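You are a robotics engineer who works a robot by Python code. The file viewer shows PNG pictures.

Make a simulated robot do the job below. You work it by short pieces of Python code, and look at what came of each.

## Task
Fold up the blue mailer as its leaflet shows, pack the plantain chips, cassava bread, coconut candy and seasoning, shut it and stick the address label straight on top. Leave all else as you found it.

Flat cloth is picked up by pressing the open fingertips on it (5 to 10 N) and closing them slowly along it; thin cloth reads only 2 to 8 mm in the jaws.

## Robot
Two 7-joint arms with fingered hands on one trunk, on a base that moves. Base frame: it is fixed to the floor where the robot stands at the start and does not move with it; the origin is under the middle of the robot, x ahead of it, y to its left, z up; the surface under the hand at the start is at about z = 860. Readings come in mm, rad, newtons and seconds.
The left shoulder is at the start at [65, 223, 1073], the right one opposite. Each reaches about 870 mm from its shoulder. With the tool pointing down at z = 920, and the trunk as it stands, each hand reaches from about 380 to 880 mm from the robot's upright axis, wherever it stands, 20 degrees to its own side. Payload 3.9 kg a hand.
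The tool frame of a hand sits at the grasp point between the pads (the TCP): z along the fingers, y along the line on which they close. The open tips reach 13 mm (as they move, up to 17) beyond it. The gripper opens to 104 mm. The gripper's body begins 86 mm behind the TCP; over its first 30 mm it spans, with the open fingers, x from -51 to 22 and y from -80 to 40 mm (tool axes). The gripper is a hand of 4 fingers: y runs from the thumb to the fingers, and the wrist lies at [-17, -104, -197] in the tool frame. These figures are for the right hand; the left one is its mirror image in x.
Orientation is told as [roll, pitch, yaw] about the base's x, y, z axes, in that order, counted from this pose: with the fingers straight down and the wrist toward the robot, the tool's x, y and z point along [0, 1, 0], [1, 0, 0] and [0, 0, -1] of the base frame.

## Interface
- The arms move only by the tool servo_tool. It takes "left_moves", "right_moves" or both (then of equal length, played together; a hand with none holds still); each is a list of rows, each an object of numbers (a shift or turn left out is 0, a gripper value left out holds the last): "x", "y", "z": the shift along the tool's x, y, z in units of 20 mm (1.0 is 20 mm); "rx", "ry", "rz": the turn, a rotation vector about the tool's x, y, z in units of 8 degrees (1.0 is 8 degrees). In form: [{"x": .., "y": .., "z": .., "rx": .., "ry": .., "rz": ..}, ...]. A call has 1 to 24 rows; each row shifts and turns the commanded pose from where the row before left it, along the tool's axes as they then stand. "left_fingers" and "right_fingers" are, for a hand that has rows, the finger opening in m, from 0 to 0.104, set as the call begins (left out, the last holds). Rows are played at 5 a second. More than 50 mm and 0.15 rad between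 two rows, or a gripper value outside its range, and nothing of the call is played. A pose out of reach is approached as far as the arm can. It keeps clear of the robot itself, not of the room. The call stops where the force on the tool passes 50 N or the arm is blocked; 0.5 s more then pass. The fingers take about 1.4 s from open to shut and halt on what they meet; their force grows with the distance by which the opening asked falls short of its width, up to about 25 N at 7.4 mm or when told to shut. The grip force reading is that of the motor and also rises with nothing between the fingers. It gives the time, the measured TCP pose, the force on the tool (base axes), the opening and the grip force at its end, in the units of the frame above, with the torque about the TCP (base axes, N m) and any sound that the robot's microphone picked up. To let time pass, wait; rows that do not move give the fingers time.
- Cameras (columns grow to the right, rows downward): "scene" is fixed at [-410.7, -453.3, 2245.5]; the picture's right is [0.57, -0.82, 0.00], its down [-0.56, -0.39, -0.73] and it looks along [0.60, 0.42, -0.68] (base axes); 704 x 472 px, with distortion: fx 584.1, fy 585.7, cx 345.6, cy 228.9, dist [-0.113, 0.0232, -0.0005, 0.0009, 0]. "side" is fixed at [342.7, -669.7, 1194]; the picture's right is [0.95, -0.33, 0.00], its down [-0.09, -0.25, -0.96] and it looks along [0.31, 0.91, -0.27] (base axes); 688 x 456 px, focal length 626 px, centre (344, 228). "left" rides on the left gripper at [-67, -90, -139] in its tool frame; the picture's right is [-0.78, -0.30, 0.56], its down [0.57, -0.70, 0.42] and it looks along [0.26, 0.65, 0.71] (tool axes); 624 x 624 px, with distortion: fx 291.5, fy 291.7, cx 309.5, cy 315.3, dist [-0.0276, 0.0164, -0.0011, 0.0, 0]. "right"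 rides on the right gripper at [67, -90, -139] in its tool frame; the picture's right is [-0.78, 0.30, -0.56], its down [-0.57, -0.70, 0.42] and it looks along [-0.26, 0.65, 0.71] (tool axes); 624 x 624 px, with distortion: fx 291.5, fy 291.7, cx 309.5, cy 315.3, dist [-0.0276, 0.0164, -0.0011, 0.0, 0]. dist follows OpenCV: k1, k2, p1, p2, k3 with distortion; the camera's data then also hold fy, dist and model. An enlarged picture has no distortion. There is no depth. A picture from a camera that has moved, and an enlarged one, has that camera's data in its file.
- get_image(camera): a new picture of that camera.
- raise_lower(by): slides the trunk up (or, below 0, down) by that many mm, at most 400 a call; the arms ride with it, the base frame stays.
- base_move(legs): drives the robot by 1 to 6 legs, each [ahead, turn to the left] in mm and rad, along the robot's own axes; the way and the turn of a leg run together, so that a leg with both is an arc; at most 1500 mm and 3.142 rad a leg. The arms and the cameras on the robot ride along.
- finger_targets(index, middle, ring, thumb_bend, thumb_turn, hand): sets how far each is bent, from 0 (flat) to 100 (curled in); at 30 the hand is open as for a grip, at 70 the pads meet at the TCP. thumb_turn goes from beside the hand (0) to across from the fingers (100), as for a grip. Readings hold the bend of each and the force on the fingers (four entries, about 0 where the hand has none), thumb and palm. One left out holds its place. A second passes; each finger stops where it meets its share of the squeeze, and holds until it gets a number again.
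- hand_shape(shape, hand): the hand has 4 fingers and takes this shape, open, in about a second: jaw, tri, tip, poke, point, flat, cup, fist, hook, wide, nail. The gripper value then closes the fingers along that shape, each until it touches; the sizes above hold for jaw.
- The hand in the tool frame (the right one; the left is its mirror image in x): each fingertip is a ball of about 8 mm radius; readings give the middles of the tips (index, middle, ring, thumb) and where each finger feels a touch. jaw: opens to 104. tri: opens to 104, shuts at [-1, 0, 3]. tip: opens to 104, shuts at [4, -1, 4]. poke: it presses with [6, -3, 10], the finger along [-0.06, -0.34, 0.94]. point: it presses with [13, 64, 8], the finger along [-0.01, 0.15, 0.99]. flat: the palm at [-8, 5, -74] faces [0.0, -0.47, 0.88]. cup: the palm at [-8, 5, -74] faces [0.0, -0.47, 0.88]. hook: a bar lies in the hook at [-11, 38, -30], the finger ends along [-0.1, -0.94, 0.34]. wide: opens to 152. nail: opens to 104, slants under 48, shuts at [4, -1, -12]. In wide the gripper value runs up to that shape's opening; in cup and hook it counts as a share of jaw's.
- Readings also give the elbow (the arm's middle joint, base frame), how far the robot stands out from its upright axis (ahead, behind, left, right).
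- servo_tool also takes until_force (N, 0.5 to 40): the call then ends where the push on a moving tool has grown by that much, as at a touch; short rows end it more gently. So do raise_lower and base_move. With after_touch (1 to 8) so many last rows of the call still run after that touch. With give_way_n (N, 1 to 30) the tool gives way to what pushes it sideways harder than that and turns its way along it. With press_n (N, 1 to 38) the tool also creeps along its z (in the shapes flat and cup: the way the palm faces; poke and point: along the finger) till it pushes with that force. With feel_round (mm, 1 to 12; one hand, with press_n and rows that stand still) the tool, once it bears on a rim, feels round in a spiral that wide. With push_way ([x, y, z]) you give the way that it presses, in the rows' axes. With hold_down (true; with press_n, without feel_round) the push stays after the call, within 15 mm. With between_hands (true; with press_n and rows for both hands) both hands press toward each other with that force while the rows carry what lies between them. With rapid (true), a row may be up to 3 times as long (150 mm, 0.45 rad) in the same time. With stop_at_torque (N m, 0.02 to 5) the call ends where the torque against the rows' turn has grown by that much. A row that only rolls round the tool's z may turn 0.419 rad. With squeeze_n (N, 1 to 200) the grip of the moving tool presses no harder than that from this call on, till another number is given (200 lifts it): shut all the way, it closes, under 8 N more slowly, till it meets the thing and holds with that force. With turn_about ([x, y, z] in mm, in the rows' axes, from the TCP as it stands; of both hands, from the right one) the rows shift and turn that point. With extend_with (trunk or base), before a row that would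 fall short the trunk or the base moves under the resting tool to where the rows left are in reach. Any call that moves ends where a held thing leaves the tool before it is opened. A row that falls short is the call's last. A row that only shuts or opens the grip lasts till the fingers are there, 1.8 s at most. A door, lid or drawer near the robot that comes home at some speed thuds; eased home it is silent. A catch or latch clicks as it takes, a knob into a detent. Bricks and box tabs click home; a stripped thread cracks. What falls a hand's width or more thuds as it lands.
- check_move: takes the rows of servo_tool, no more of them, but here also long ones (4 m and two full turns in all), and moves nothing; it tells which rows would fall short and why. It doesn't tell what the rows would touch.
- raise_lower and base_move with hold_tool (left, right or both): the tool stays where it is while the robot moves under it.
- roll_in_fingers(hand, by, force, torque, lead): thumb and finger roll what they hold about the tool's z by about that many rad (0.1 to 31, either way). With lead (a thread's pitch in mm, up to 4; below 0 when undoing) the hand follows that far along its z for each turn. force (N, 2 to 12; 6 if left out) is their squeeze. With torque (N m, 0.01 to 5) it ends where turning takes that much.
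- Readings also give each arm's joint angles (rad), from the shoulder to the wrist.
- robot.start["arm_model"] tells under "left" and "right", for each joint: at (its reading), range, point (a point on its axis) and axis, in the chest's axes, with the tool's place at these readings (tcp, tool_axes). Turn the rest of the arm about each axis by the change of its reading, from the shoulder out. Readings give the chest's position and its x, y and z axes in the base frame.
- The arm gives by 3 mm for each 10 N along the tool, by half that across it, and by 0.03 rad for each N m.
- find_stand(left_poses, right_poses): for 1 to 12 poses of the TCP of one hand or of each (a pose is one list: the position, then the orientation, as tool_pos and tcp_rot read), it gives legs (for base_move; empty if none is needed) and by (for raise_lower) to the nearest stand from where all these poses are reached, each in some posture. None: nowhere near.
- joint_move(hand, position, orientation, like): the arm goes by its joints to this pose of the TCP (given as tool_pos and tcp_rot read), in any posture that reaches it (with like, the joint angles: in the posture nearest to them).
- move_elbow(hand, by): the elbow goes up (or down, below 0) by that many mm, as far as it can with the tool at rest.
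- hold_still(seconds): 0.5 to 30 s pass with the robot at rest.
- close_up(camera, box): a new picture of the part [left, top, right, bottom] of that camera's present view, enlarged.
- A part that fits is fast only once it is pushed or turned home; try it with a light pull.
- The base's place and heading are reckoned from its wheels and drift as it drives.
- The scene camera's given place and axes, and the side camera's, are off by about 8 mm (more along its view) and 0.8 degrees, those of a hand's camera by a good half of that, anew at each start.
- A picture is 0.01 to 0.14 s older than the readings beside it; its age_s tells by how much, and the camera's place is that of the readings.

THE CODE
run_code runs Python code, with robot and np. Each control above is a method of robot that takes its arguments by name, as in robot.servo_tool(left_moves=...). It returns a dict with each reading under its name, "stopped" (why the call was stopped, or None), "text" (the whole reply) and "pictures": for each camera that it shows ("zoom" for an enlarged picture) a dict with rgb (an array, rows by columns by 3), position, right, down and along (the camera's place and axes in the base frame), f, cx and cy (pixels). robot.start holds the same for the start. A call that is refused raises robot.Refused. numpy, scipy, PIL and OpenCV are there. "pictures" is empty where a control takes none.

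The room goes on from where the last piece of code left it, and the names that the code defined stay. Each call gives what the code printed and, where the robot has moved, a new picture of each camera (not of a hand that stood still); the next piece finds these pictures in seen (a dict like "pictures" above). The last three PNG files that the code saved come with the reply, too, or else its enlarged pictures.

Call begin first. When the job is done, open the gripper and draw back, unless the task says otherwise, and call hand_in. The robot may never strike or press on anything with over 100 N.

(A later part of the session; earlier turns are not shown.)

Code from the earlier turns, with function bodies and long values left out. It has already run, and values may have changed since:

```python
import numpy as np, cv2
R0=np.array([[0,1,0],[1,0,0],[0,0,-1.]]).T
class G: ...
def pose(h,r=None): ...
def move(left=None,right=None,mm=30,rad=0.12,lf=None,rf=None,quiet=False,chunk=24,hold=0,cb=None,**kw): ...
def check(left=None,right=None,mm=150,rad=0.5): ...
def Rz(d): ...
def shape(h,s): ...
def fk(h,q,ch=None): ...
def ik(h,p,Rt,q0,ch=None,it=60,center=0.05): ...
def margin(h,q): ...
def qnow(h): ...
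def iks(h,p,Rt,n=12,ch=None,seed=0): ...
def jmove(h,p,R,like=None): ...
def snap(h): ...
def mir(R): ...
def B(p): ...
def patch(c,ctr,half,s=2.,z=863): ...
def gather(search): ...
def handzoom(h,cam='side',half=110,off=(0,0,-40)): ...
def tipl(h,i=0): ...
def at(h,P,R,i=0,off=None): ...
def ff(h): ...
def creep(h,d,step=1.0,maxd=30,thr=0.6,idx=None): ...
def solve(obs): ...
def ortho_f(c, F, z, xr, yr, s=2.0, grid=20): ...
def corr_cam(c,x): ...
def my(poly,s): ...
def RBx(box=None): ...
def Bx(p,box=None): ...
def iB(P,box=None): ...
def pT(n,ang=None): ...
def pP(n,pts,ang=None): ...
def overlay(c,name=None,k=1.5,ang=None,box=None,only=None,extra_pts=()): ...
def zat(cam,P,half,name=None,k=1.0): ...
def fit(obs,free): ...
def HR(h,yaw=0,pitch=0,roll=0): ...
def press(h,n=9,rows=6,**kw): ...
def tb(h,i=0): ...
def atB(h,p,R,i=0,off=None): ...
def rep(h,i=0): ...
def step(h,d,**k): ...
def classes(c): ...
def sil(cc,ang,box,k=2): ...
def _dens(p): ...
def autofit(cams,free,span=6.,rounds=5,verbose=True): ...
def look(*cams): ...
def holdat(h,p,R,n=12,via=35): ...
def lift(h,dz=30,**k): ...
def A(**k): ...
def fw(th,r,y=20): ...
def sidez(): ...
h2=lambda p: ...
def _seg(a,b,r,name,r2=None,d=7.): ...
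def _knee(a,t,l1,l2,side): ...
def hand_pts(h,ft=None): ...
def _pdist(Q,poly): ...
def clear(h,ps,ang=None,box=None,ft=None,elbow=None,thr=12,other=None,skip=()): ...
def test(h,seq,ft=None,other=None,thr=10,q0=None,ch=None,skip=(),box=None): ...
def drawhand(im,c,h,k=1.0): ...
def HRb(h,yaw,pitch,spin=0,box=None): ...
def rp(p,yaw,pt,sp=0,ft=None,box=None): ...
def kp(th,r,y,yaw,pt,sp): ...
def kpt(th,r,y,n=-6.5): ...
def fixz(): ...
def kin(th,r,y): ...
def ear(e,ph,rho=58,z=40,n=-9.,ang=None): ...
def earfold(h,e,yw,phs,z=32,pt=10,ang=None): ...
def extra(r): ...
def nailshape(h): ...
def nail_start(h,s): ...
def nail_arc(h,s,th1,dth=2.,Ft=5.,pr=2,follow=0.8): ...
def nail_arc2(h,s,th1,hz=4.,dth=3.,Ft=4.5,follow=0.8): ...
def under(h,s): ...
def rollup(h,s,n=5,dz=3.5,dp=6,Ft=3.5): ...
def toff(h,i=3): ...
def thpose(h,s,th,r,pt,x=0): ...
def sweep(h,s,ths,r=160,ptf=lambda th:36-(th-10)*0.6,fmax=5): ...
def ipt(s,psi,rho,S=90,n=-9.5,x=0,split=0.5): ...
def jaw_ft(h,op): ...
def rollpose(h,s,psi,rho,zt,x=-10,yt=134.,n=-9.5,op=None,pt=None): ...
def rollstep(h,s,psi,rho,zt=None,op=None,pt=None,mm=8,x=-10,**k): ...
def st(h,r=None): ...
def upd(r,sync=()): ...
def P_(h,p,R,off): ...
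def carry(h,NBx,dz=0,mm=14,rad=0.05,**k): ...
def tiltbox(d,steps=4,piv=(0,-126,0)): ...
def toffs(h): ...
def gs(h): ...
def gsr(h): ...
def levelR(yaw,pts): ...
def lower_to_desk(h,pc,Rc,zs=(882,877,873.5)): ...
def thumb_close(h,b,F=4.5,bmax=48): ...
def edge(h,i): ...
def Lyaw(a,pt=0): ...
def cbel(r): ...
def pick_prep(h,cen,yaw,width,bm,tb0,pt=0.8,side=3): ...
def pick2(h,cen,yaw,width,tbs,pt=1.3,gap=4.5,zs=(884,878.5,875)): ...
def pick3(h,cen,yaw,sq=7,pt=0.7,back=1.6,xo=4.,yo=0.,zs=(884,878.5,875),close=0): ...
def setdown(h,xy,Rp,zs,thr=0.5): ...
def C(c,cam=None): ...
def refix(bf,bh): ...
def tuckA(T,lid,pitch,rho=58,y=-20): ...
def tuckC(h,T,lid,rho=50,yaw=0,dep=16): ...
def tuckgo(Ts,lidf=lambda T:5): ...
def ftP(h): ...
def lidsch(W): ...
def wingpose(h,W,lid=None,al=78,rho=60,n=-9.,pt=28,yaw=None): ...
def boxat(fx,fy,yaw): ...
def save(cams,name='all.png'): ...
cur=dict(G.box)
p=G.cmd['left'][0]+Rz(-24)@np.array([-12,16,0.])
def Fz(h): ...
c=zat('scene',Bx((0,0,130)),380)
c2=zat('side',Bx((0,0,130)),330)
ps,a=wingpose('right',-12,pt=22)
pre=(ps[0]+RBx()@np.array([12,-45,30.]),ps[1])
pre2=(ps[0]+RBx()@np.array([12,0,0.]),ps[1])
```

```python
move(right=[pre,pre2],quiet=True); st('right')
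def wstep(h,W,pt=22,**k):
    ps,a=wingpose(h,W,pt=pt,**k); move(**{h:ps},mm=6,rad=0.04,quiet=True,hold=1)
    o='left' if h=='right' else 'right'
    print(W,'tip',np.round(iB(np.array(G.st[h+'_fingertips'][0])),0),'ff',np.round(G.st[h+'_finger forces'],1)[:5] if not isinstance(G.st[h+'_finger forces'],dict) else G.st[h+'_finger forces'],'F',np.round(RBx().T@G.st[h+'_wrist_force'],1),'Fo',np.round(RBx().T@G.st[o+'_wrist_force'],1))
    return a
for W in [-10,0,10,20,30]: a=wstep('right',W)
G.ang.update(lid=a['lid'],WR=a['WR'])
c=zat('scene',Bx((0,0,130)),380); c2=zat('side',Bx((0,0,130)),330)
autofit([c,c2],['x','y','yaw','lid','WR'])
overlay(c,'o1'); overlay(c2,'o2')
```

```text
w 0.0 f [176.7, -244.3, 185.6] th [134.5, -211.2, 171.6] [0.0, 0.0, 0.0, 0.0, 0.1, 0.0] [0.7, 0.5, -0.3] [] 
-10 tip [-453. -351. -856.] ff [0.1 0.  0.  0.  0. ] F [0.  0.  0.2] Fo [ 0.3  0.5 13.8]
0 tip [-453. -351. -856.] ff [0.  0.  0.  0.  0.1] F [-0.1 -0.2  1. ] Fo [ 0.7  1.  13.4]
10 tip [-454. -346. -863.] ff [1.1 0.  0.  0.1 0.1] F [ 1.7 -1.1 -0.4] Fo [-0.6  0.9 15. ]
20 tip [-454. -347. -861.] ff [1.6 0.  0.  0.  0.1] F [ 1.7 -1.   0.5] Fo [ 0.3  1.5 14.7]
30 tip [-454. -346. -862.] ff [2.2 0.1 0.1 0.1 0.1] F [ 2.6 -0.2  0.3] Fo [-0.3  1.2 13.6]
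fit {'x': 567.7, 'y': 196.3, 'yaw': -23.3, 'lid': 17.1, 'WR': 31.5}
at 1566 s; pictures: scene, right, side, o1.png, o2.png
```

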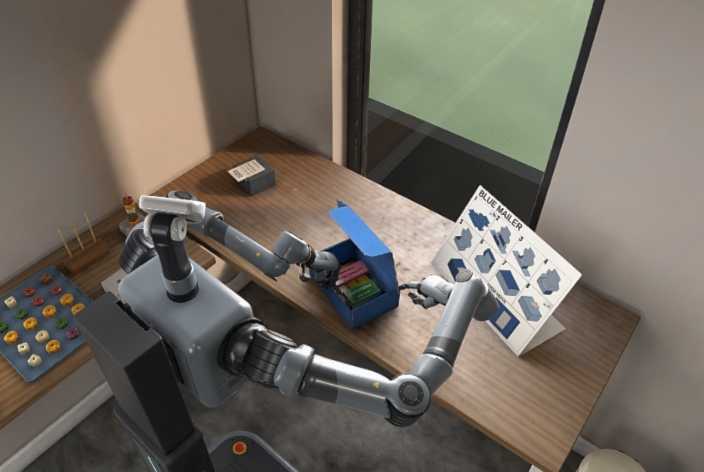

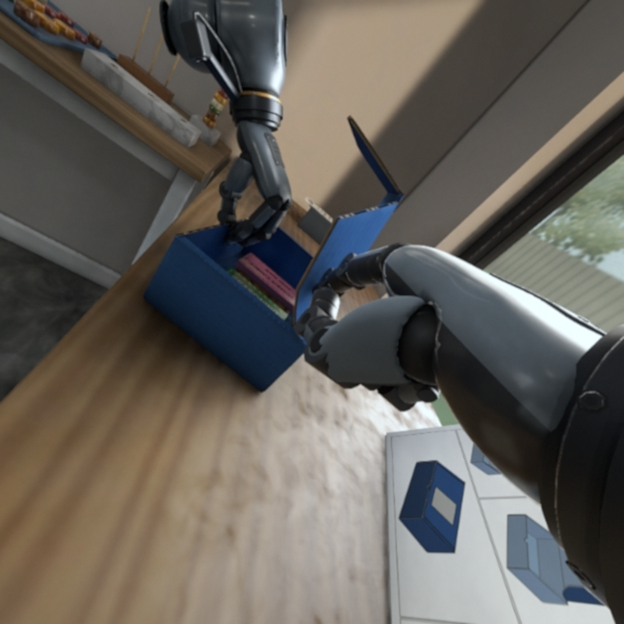

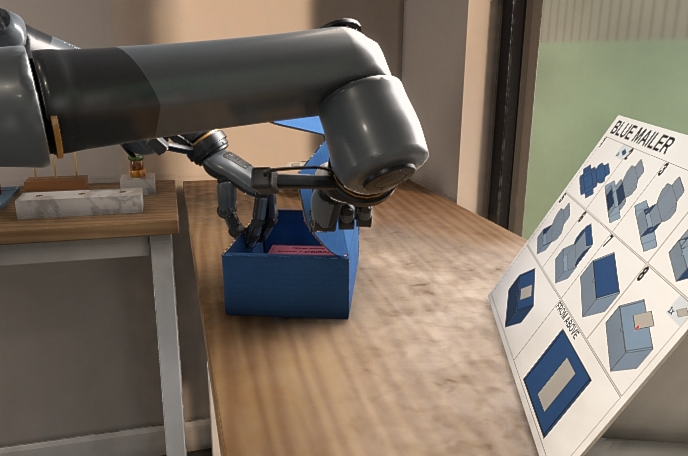

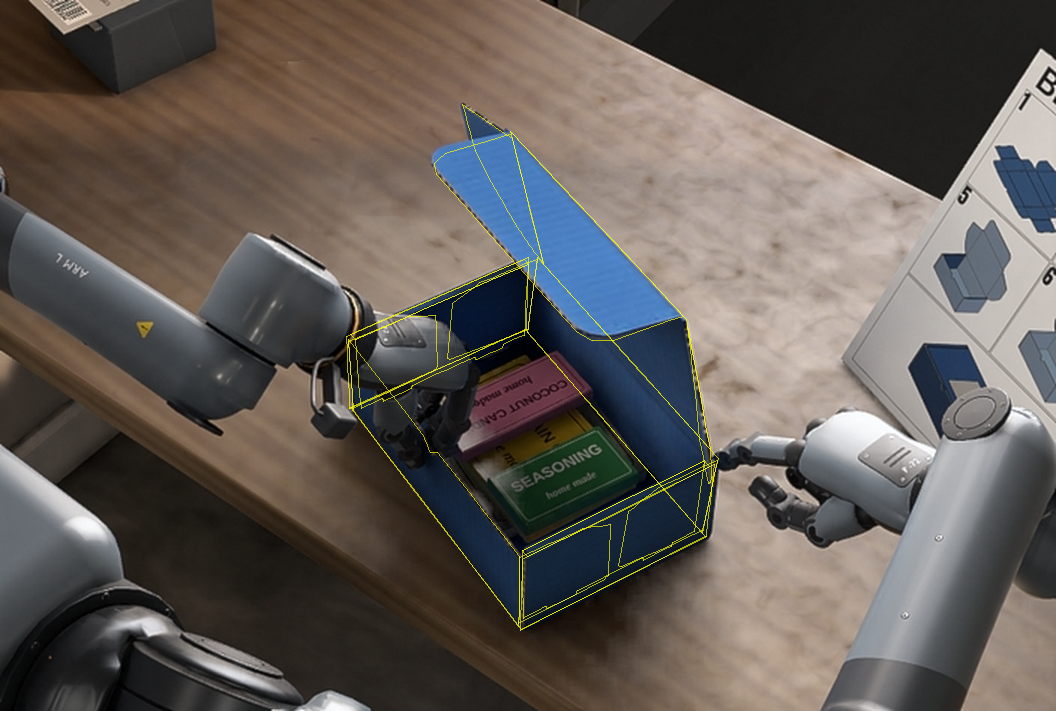

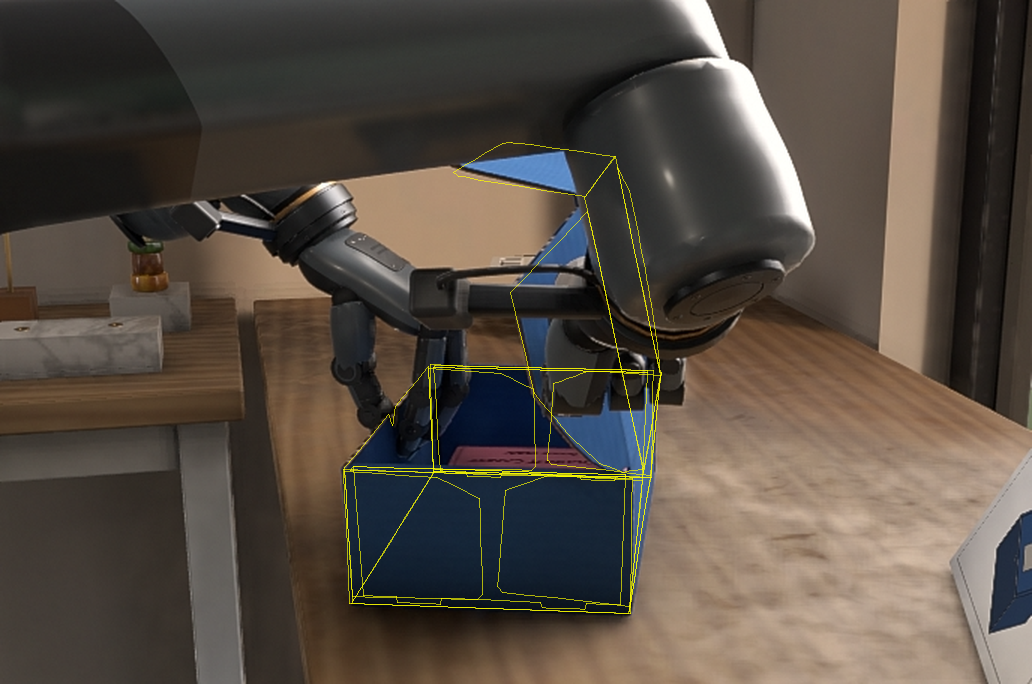

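```python
def wstep(h,W,pt=22,**k):
    ps,a=wingpose(h,W,pt=pt,**k); move(**{h:ps},mm=6,rad=0.04,quiet=True,hold=1)
    o='left' if h=='right' else 'right'
    print(W,'tip',np.round(iB(pose(h)[0]+pose(h)[1]@np.array(G.st[h+'_fingertips'][0])),0),'ff',np.round(G.st[h+'_finger forces'],1)[:5],'F',np.round(RBx().T@G.st[h+'_wrist_force'],1),'Fo',np.round(RBx().T@G.st[o+'_wrist_force'],1))
    return a
for W in [40,50,60,70,80]: a=wstep('right',W)
G.ang.update(lid=a['lid'],WR=a['WR'])
c=zat('scene',Bx((0,0,130)),380); c2=zat('side',Bx((0,0,130)),330)
autofit([c,c2],['x','y','yaw','lid','WR'])
overlay(c,'o1'); overlay(c2,'o2')
```

```text
40 tip [  43. -165.  151.] ff [2.2 0.  0.1 0.1 0. ] F [ 2.  -0.7  0.5] Fo [-0.9  1.6 13.5]
50 tip [  38. -159.  155.] ff [2.4 0.  0.  0.  0.1] F [ 2.  -1.4 -0.4] Fo [-1.2  1.5 13.7]
60 tip [  34. -151.  156.] ff [2.3 0.  0.  0.1 0.1] F [ 2.2 -1.5 -0.5] Fo [-0.4  0.8 12.5]
70 tip [  32. -143.  158.] ff [2.2 0.1 0.  0.  0. ] F [ 0.8 -2.7 -0.5] Fo [-0.8  0.6 14.3]
80 tip [  30. -134.  160.] ff [1.8 0.  0.  0.  0. ] F [ 1.3 -2.   0.2] Fo [ 0.2  1.4 13.8]
fit {'x': 566.9, 'y': 196.0, 'yaw': -22.7, 'lid': 8.4, 'WR': 37.6}
at 1570 s; pictures: scene, right, side, o1.png, o2.png
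```

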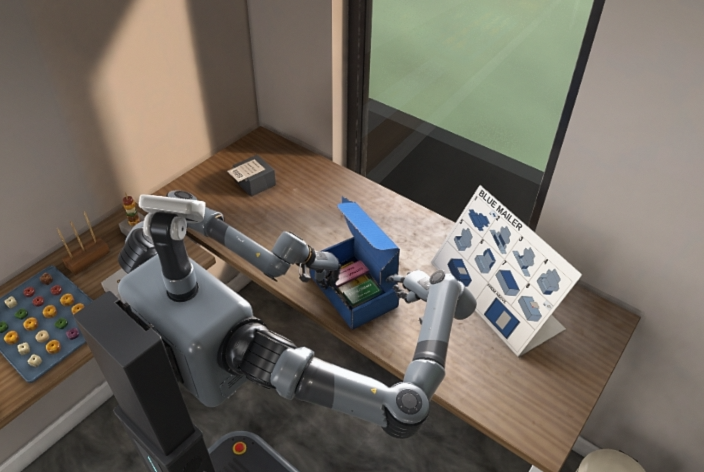

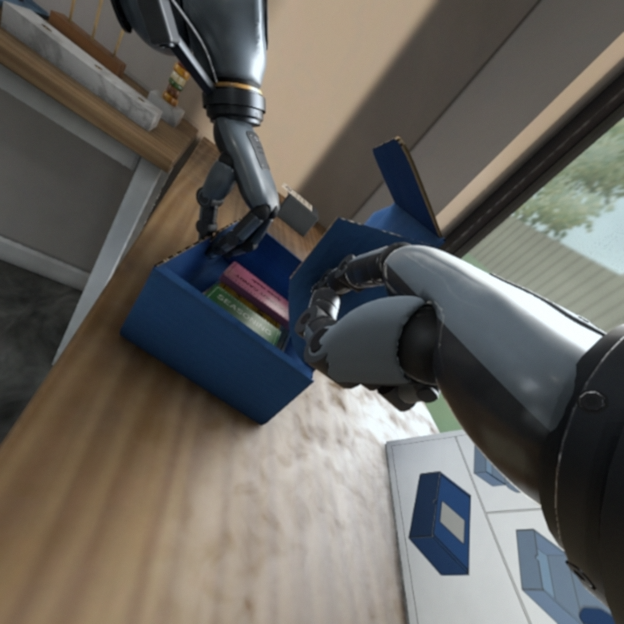

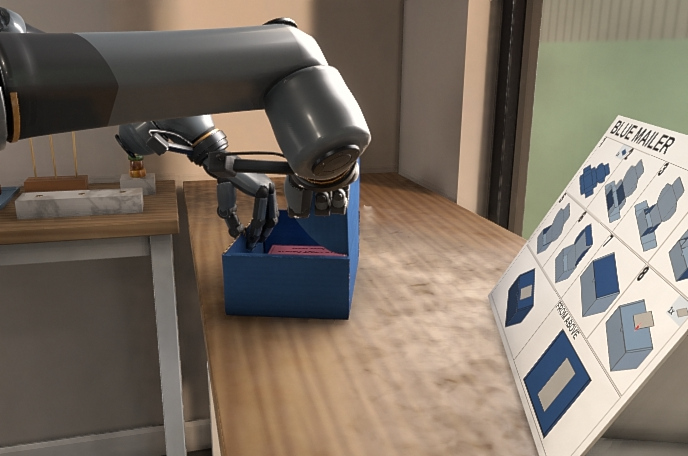

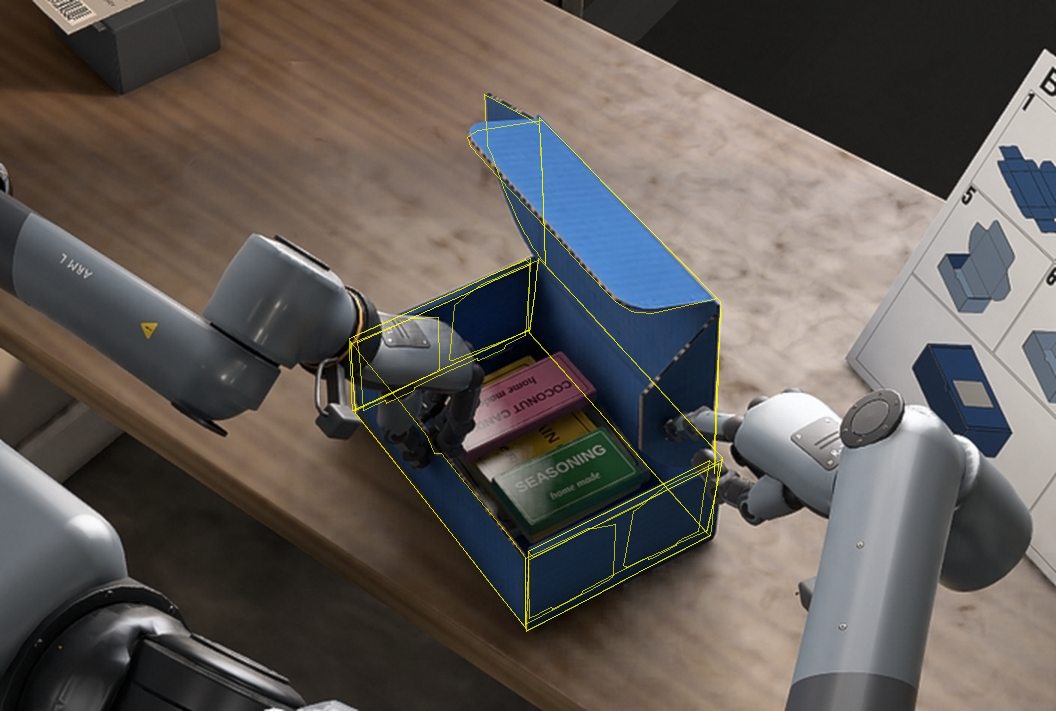

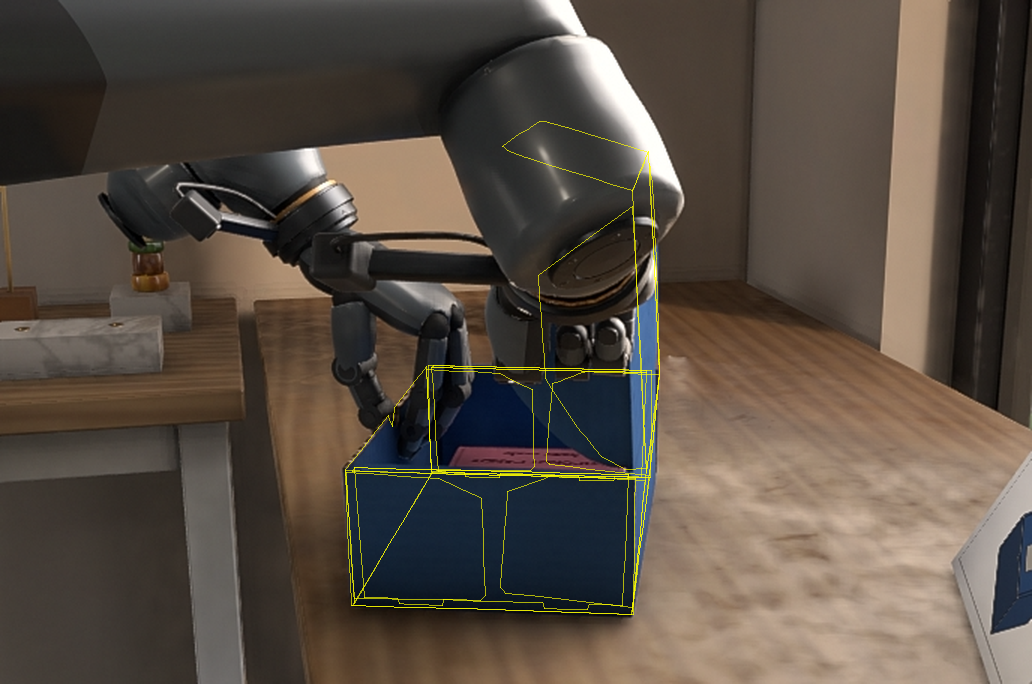

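```python
for W,l in [(90,6),(100,5),(108,4),(115,3)]: a=wstep('right',W,lid=l)
G.ang.update(lid=4,WR=115)
upd(robot.hold_still(seconds=15)); st('right')
c=zat('scene',Bx((0,0,130)),380)
autofit([c],['yaw','lid','WR'],span=4)
overlay(c,'o1')
for W in [105,95,88,82,76,70]: a=wstep('right',W,lid=4)
G.ang.update(lid=4,WR=85)
c=zat('scene',Bx((0,0,130)),380); c2=zat('side',Bx((0,0,130)),330)
autofit([c],['lid','WR'],span=4)
overlay(c,'o2')
```

```text
90 tip [  26. -123.  161.] ff [1.6 0.  0.  0.1 0. ] F [ 1.1 -1.6  1.3] Fo [-0.8  1.2 12.9]
100 tip [  27. -112.  162.] ff [1.6 0.1 0.  0.  0.1] F [-0.3 -1.8  0.9] Fo [-0.7  0.5 12.9]
108 tip [  28. -105.  162.] ff [2.1 0.  0.  0.  0. ] F [-0.7 -2.4 -0.6] Fo [ 0.6  2.1 12.1]
115 tip [ 32. -97. 163.] ff [1.9 0.  0.1 0.  0. ] F [-0.9 -2.5  0.7] Fo [ 0.7  1.6 12.8]
w 0.0 f [56.7, -181.8, 188.5] th [26.7, -137.4, 174.5] [1.3, 0.0, 0.1, 0.0, 0.1, 0.0] [0.3, -0.6, 0.8] [] 
fit {'yaw': -22.8, 'lid': 5.0, 'WR': 117.0}
105 tip [  31. -105.  161.] ff [0.8 0.  0.1 0.1 0. ] F [ 0.  -0.6  0.1] Fo [ 0.3  0.9 12.8]
95 tip [  29. -117.  162.] ff [0.4 0.  0.1 0.1 0. ] F [-0.8 -0.4  0.3] Fo [-0.4 -0.2 13.2]
88 tip [  29. -124.  162.] ff [0.1 0.  0.1 0.1 0. ] F [-0.6  0.3  0.2] Fo [ 0.1  1.1 12.6]
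82 tip [  30. -128.  161.] ff [0.1 0.  0.2 0.  0. ] F [ 0.8  0.1 -0.7] Fo [-0.4  0.4 12.8]
76 tip [  32. -135.  161.] ff [0.1 0.1 0.1 0.  0. ] F [-0.6 -1.  -0.5] Fo [-0.5  0.8 13. ]
70 tip [  34. -141.  161.] ff [0.  0.  0.  0.  0.1] F [0.4 0.1 0.2] Fo [-0.7  0.9 13.1]
fit {'lid': 5.8, 'WR': 85.2}
at 1594 s; pictures: scene, right, side, o1.png, o2.png
```

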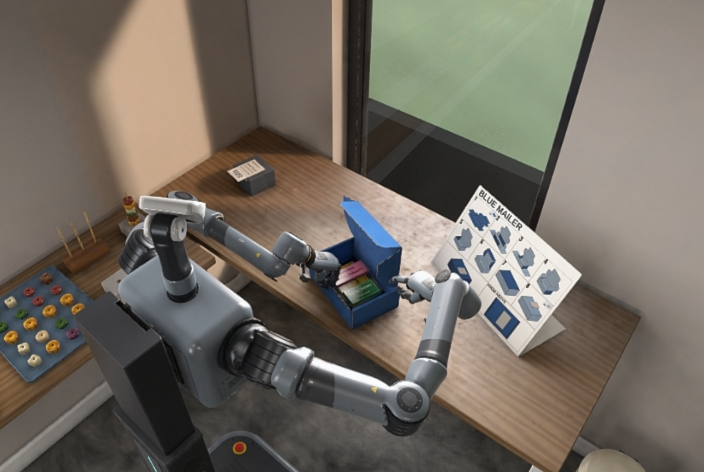

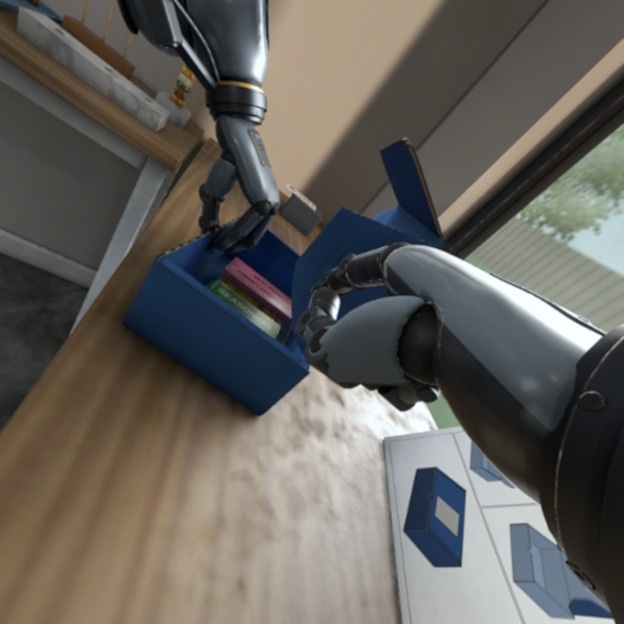

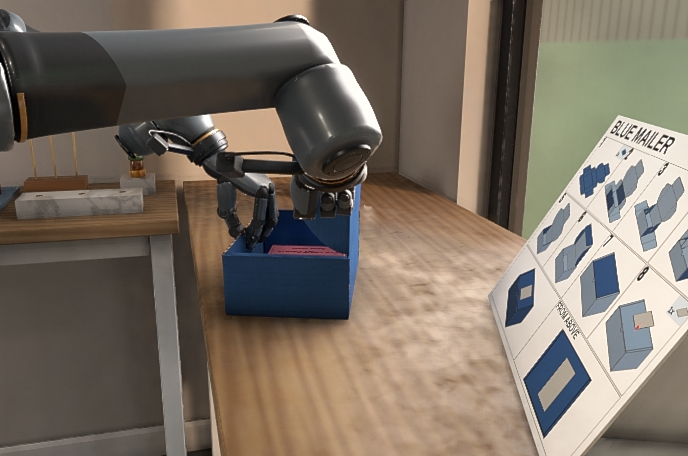

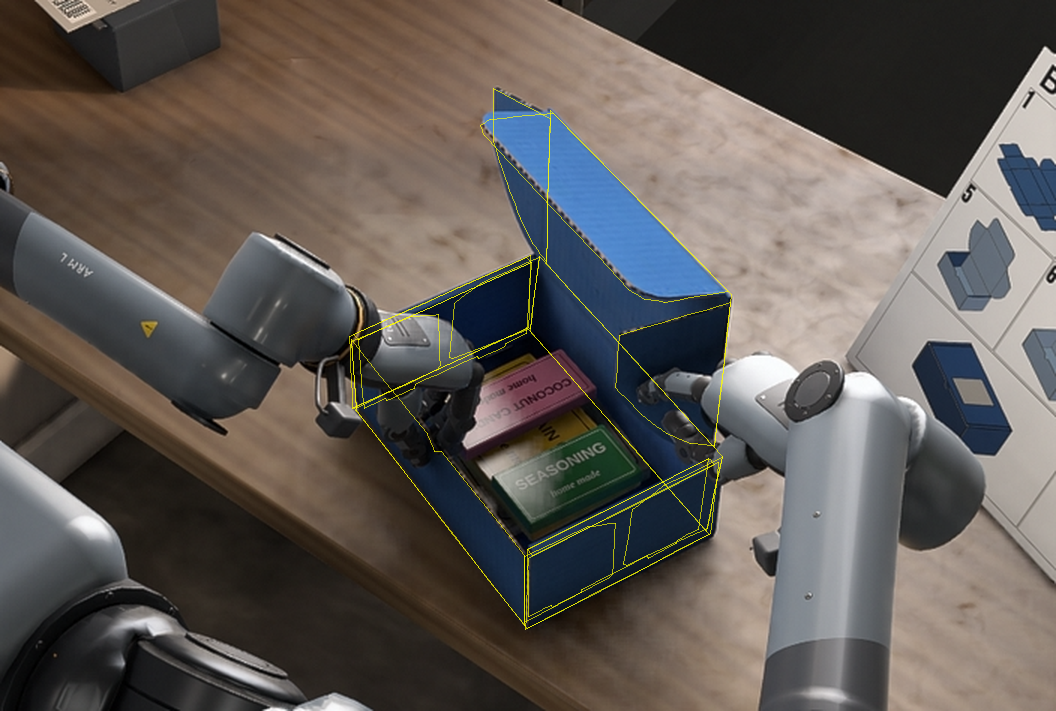

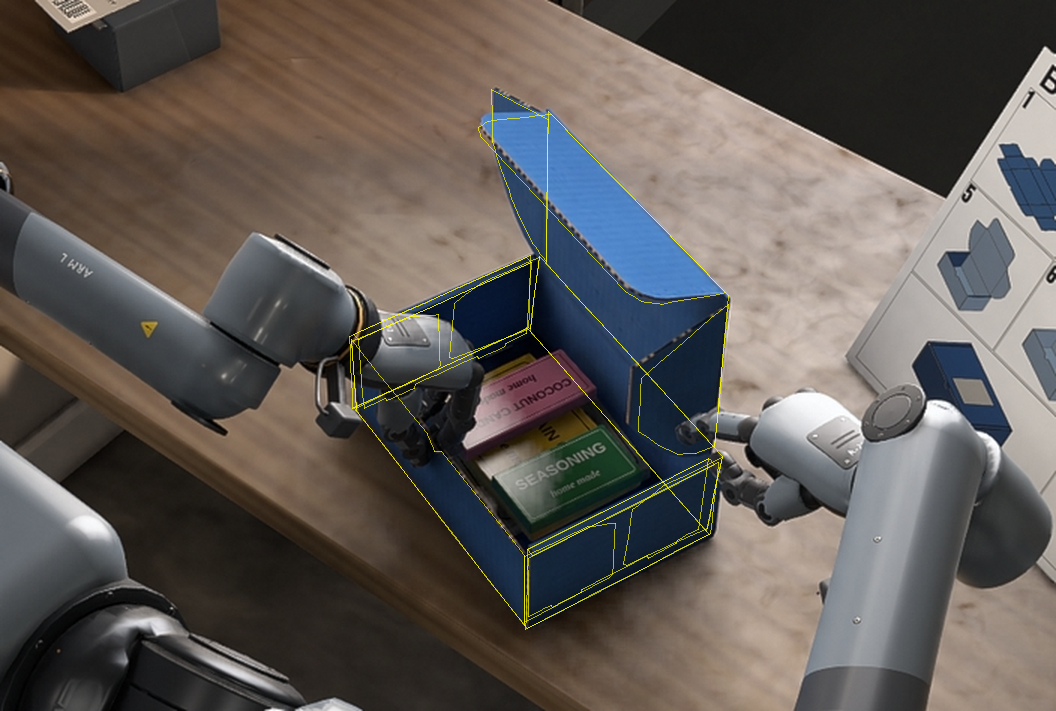

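```python
step('right',(-15,-50,0)); step('right',(-70,-30,50)); st('right')
for i in range(10):
    if Fz('left')<2.0: break
    step('left',(0,0,1.5),hold=1)
st('left')
G.ang.update(lid=5,WR=93)
c=zat('scene',Bx((0,0,130)),380); c2=zat('side',Bx((0,0,130)),330)
autofit([c,c2],['x','y','yaw','lid','WR','T','WL'],span=4)
overlay(c,'o1');overlay(c2,'o2')
NB=boxat(495,256,14)
p,R=G.cmd['left']; tg=(Bx(iB(p),NB),Rz(14)@R0)
print(iB(p),check(left=[tg])[:200])
test('left',[(tg,A(),'t')],ft=jaw_ft('left',0),skip=('F',),box=NB)
```

```text
w 0.0 f [-20.9, -306.6, 235.1] th [-53.5, -264.1, 221.1] [0.0, 0.1, 0.1, 0.0, 0.1, 0.1] [-0.1, -0.5, 0.2] [] 
w 0.1 f [-74.8, 26.0, 57.4] th [-88.1, 14.6, 58.6] [16.7, 4.6, 2.0, 0.0, 23.2, 0.0] [-0.2, -0.3, 0.5] [] 
fit {'x': 567.4, 'y': 196.5, 'yaw': -23.4, 'lid': 6.0, 'WR': 87.5, 'T': 66.3, 'WL': 3.1}
[-78.09938434  13.77768857  64.3       ] every row is in reach
left fingertips at the last pose, as now bent (base frame): [[499.0, 265.0, 920.0], [495.0, 283.0, 920.0], [489.0, 301.0, 927.0], [485.0, 269.0, 921.0]]
t m0.34(j4)
at 1599 s; pictures: scene, right, side, o1.png, o2.png
```

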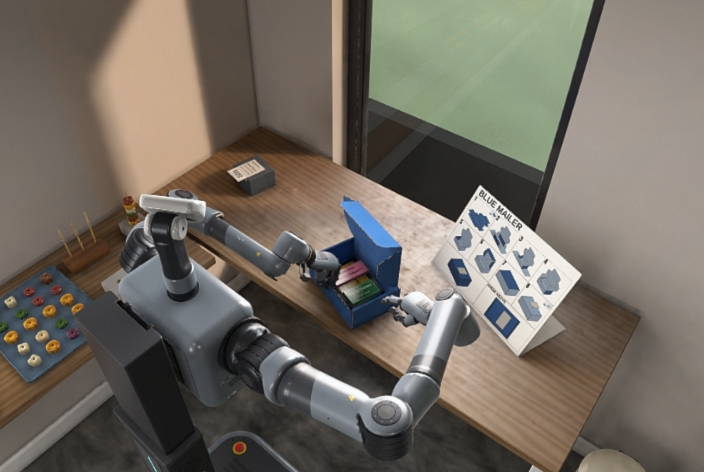

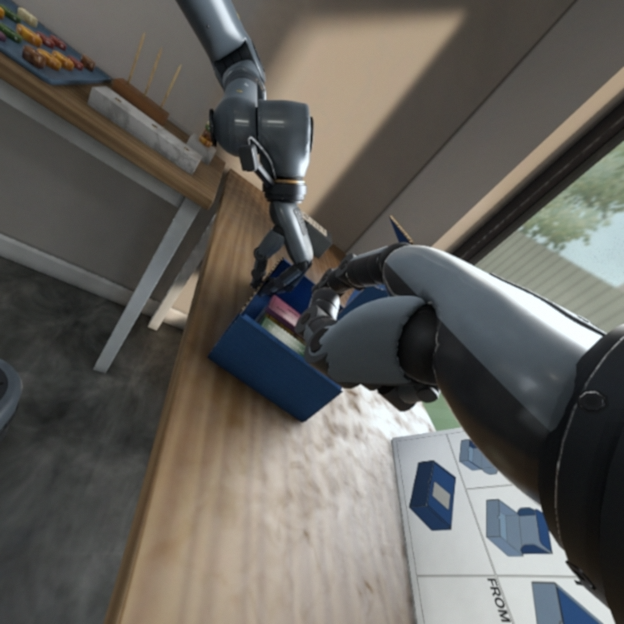

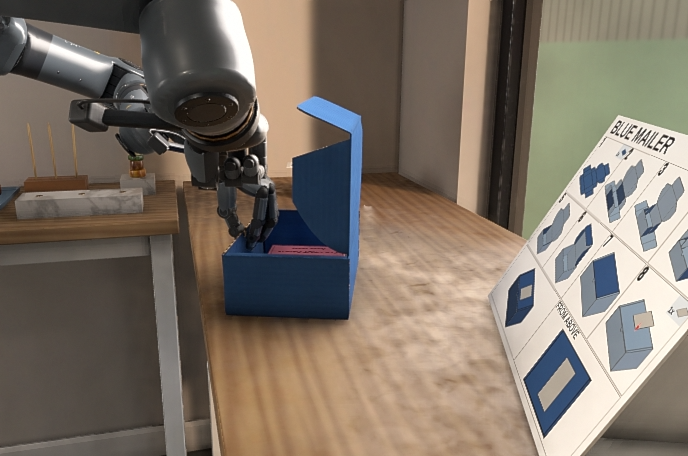

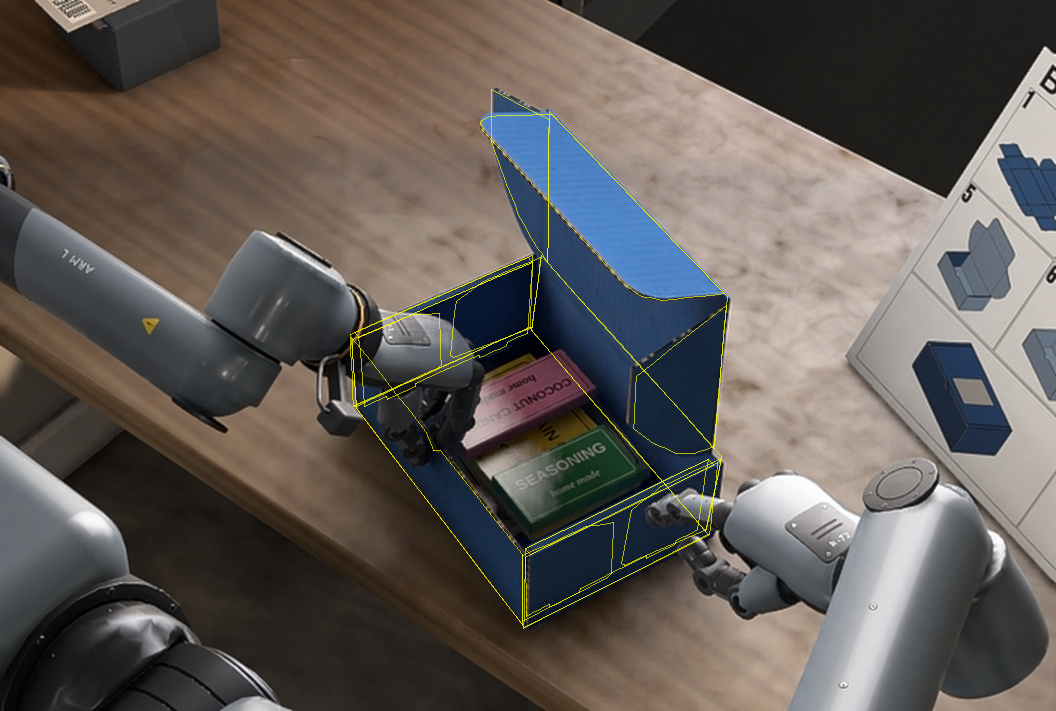

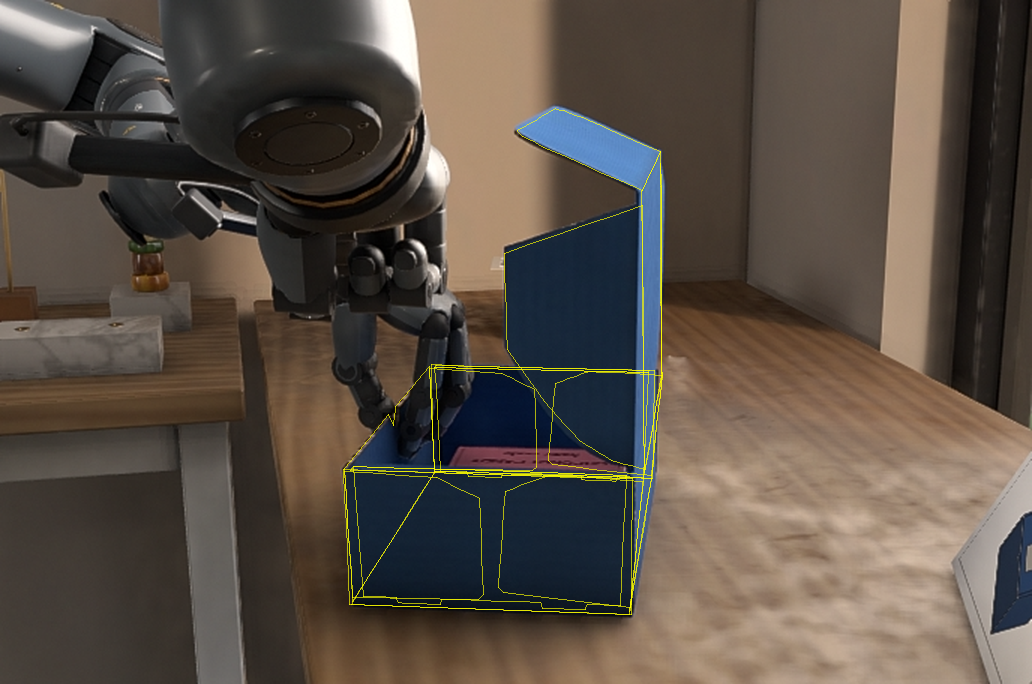

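```python
G.ang['WR']=90
move(left=(tg[0],Rz(16)@R0),mm=8,rad=0.04,quiet=True); st('left')
G.box=dict(NB)
c=zat('scene',Bx((0,0,130)),380); c2=zat('side',Bx((0,0,130)),330)
autofit([c,c2],['x','y','yaw'],span=6)
overlay(c,'o1'); print(Bx((-82,0,0)))
```

```text
w 0.1 f [-99.5, 51.8, 59.1] th [-104.5, 33.3, 60.6] [11.8, 5.6, 6.9, 0.0, 23.9, 0.0] [1.2, -0.6, -0.2] [] 
fit {'x': 570.4, 'y': 267.2, 'yaw': 7.4}
[489.12914397 256.59813691 860.        ]
at 1603 s; pictures: scene, left, side, o1.png
```

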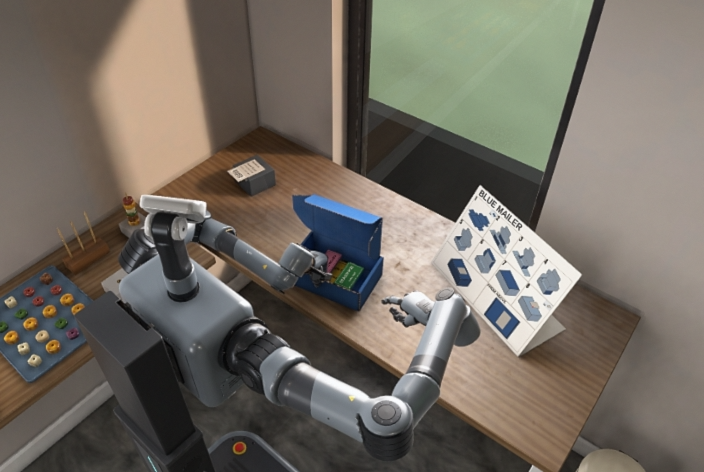

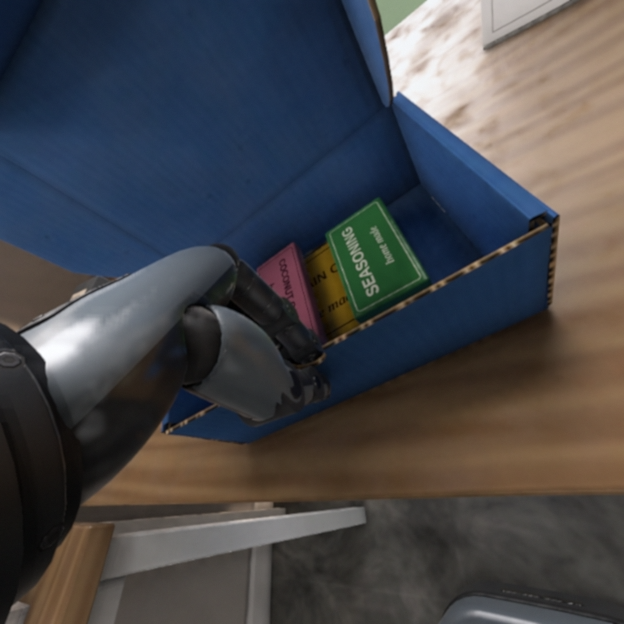

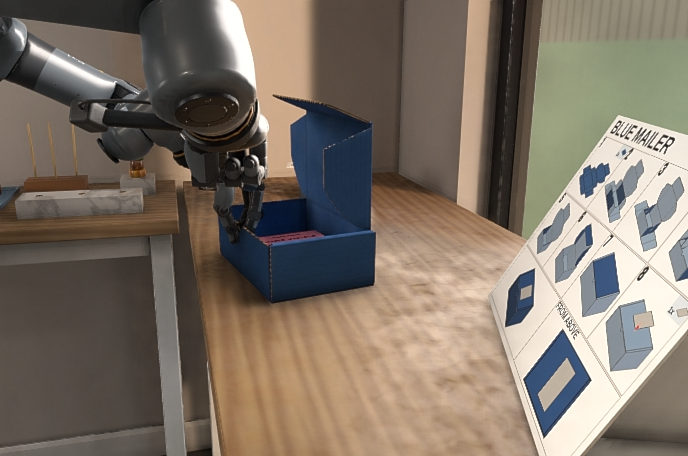

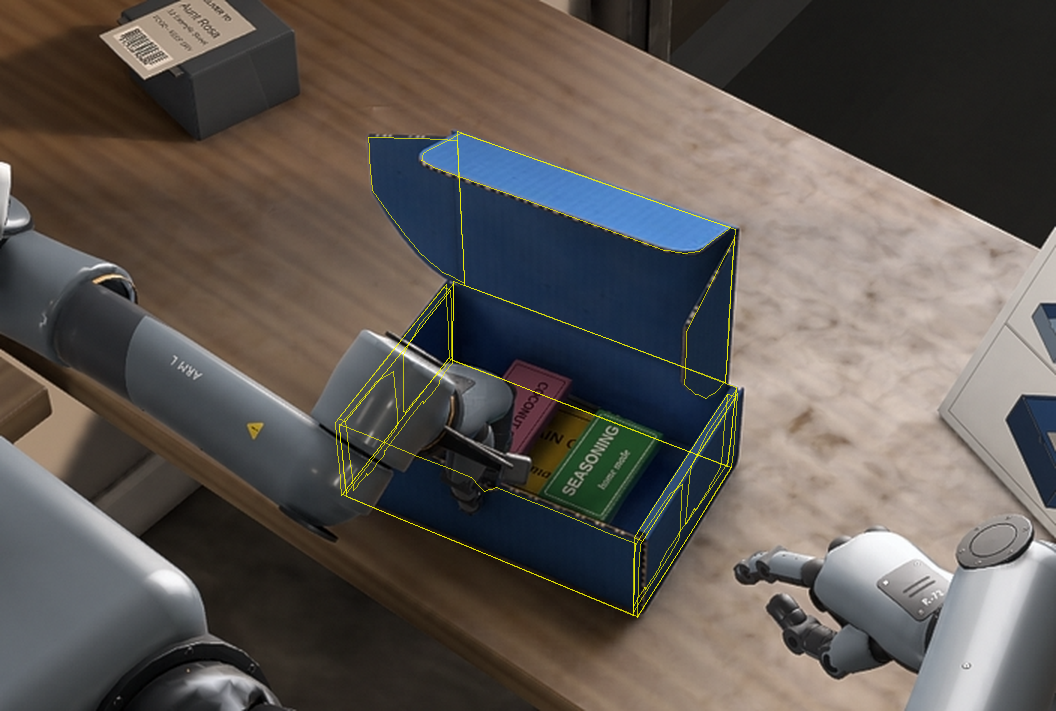

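```python
p,R=G.cmd['left']
t2=(p+np.array([4,-6,0]),Rz(7)@R)
print(check(left=[t2])[:120])
move(left=t2,mm=3,rad=0.03,quiet=True); st('left')
move(left=(t2[0],Rz(15)@R0),rad=0.04,quiet=True); st('left')
G.box=boxat(493,252,14)
c=zat('scene',Bx((0,0,130)),380); c2=zat('side',Bx((0,0,130)),330)
autofit([c,c2],['x','y','yaw'],span=5)
overlay(c,'o1'); print(Bx((-82,0,0)))
seq=[]
for W in [-15,0,30,60,90,115]:
    ps,a=wingpose('left',W,pt=22); seq.append((ps,a,f'W{W}'))
test('left',seq,ft=ftP('left'),other=(Bx((-79,-12,65)),HR('right',0,0)),skip=('WL',),thr=40)
sq=[((Bx((-82,-110,200)),HR('right',35,0)),A(),'via'),((Bx((-80,-12,150)),HR('right',0,0)),A(),'above'),((Bx((-80,-12,65)),HR('right',0,0)),A(),'pinch')]
test('right',sq,ft=jaw_ft('right',30))
```

```text
every row is in reach
left fingertips at the last pose, as now bent (base frame): [[502.0, 259.0, 920.0], [498.0, 277.0,
w 0.1 f [-70.6, 18.3, 59.2] th [-82.7, 3.4, 60.8] [10.9, 5.3, 6.8, 0.0, 23.5, 0.0] [-0.3, -0.4, 0.1] [] 
w 0.1 f [-70.7, 16.8, 59.3] th [-82.8, 3.1, 60.5] [14.6, 3.8, 2.6, 0.0, 21.1, 0.0] [-0.4, 1.3, -0.1] [] 
fit {'x': 573.2, 'y': 271.2, 'yaw': 15.4}
[494.13580223 249.42837028 860.        ]
W-15 m0.40(j6) 
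W0 m0.43(j6) 
W30 m0.58(j6) 
W60 m0.68(j6) 
W90 m0.67(j4) 
W115 m0.65(j4) lid/ringM:32 lid/ringP:32 T/ringP:37 lid/midP:39
via m0.36(j4) 
above m0.26(j4) 
pinch m0.36(j4)
at 1605 s; pictures: scene, left, side, o1.png
```

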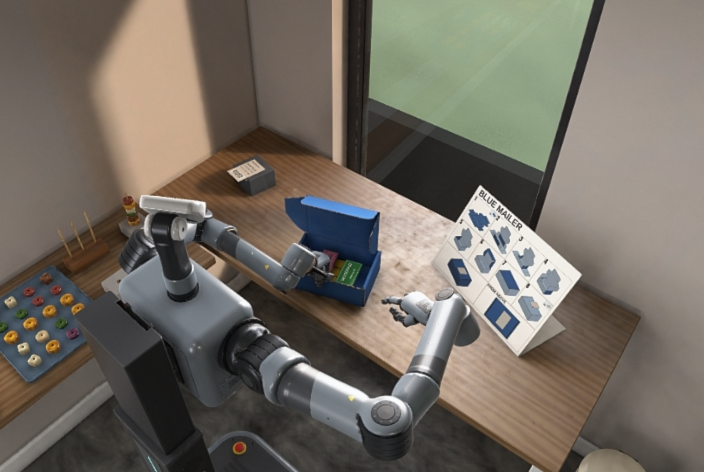

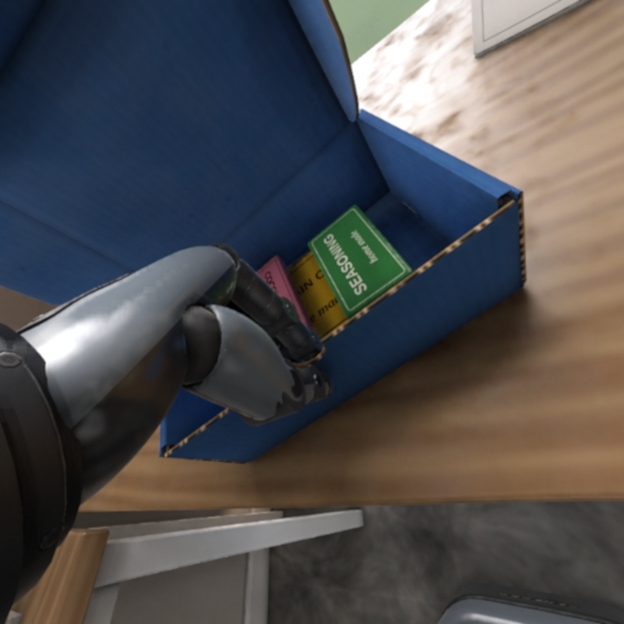

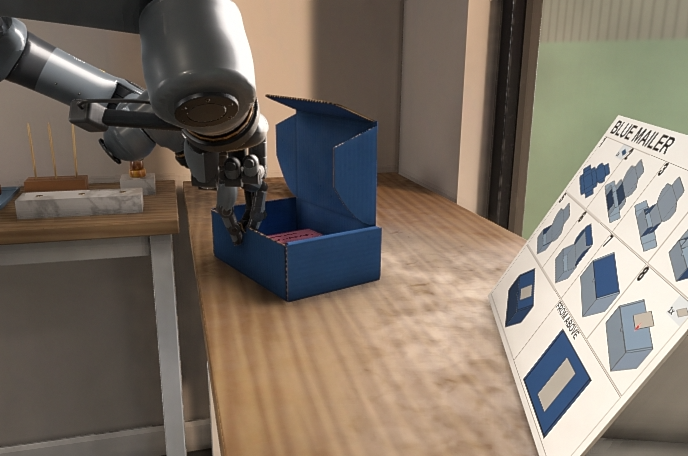

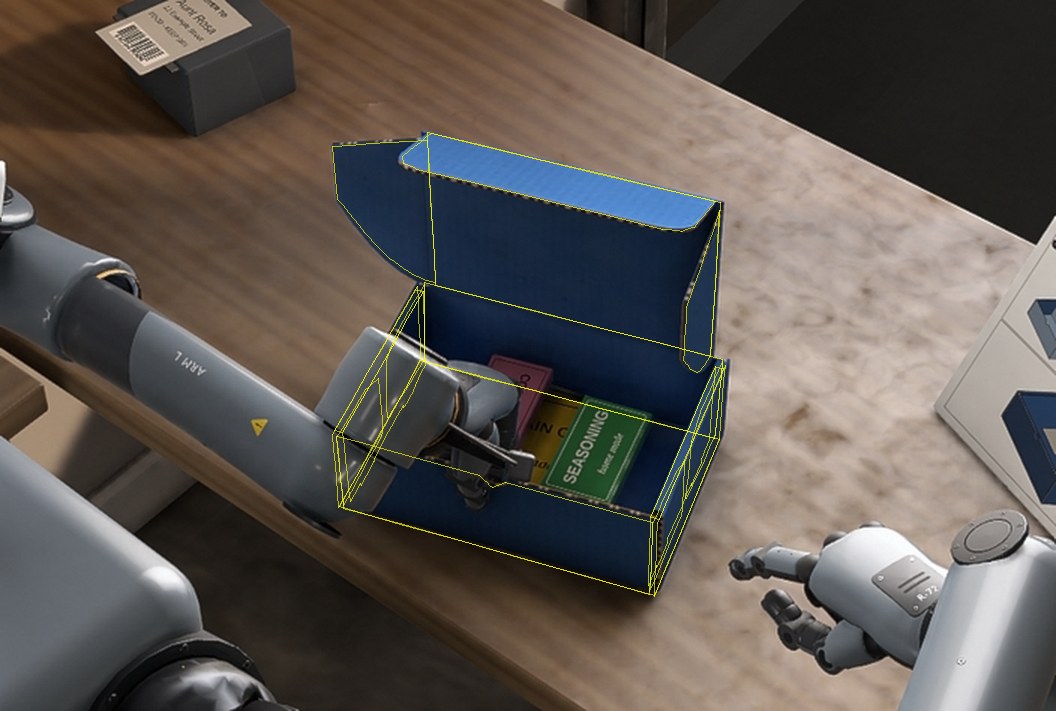

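```python
move(left=(G.cmd['left'][0],None),lf=28,hold=5,quiet=True); st('left')
step('left',(0,0,70),mm=15)
ps,a=wingpose('left',-12,pt=22)
pre=(ps[0]+RBx()@np.array([12,45,30.]),ps[1]); pre2=(ps[0]+RBx()@np.array([12,0,0.]),ps[1])
pth=[(Bx((-82,140,180)),HR('left',35,0)),(Bx((-10,290,180)),HR('left',80,10)),pre]
test('left',[(p,A(),'p') for p in pth],ft=jaw_ft('left',28),thr=30)
ck=check(left=pth); print(ck[:150])
if ck.startswith('every'):
    move(left=pth,quiet=True); shape('left','point'); st('left')
    shape('right','jaw')
    pr=[(Bx((-82,-130,200)),HR('right',35,0)),(Bx((-80,-12,150)),HR('right',0,0)),(Bx((-80,-12,110)),HR('right',0,0))]
    ck=check(right=pr); print(ck[:150])
    if ck.startswith('every'): move(right=pr,rf=30,quiet=True); st('right')
c=zat('scene',Bx((0,0,130)),380); c2=zat('side',Bx((0,0,130)),330)
autofit([c,c2],['x','y','yaw','lid'],span=3)
overlay(c2,'o1')
```

```text
w 26.6 f [-54.2, 23.3, 58.4] th [-99.4, 12.4, 60.8] [0.1, 0.0, 0.0, 0.1, 0.0, 0.0] [0.1, 0.9, 0.7] [] 
p UNREACH 10 2 
p m0.34(j4) 
p m0.31(j6) 
every row is in reach
left fingertips at the last pose, as now bent (base frame): [[643.0, 549.0, 1031.0], [663.0, 548.0, 1031.0], [683.0, 548.0, 1035
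w 0.1 f [173.1, 285.7, 210.3] th [129.7, 253.2, 201.5] [0.1, 0.0, 0.1, 0.0, 0.1, 0.0] [-0.3, 0.6, 0.1] [] 
every row is in reach
right fingertips at the last pose, as now bent (base frame): [[548.0, 264.0, 966.0], [556.0, 242.0, 966.0], [558.0, 219.0, 968.0
w 30.3 f [-57.3, -24.4, 105.1] th [-104.8, -11.7, 105.8] [0.0, 0.1, 0.0, 0.0, 0.1, 0.0] [-0.1, -0.5, 0.0] [] 
fit {'x': 573.9, 'y': 272.3, 'yaw': 15.4, 'lid': 6.4}
at 1620 s; pictures: scene, right, left, side, o1.png
```

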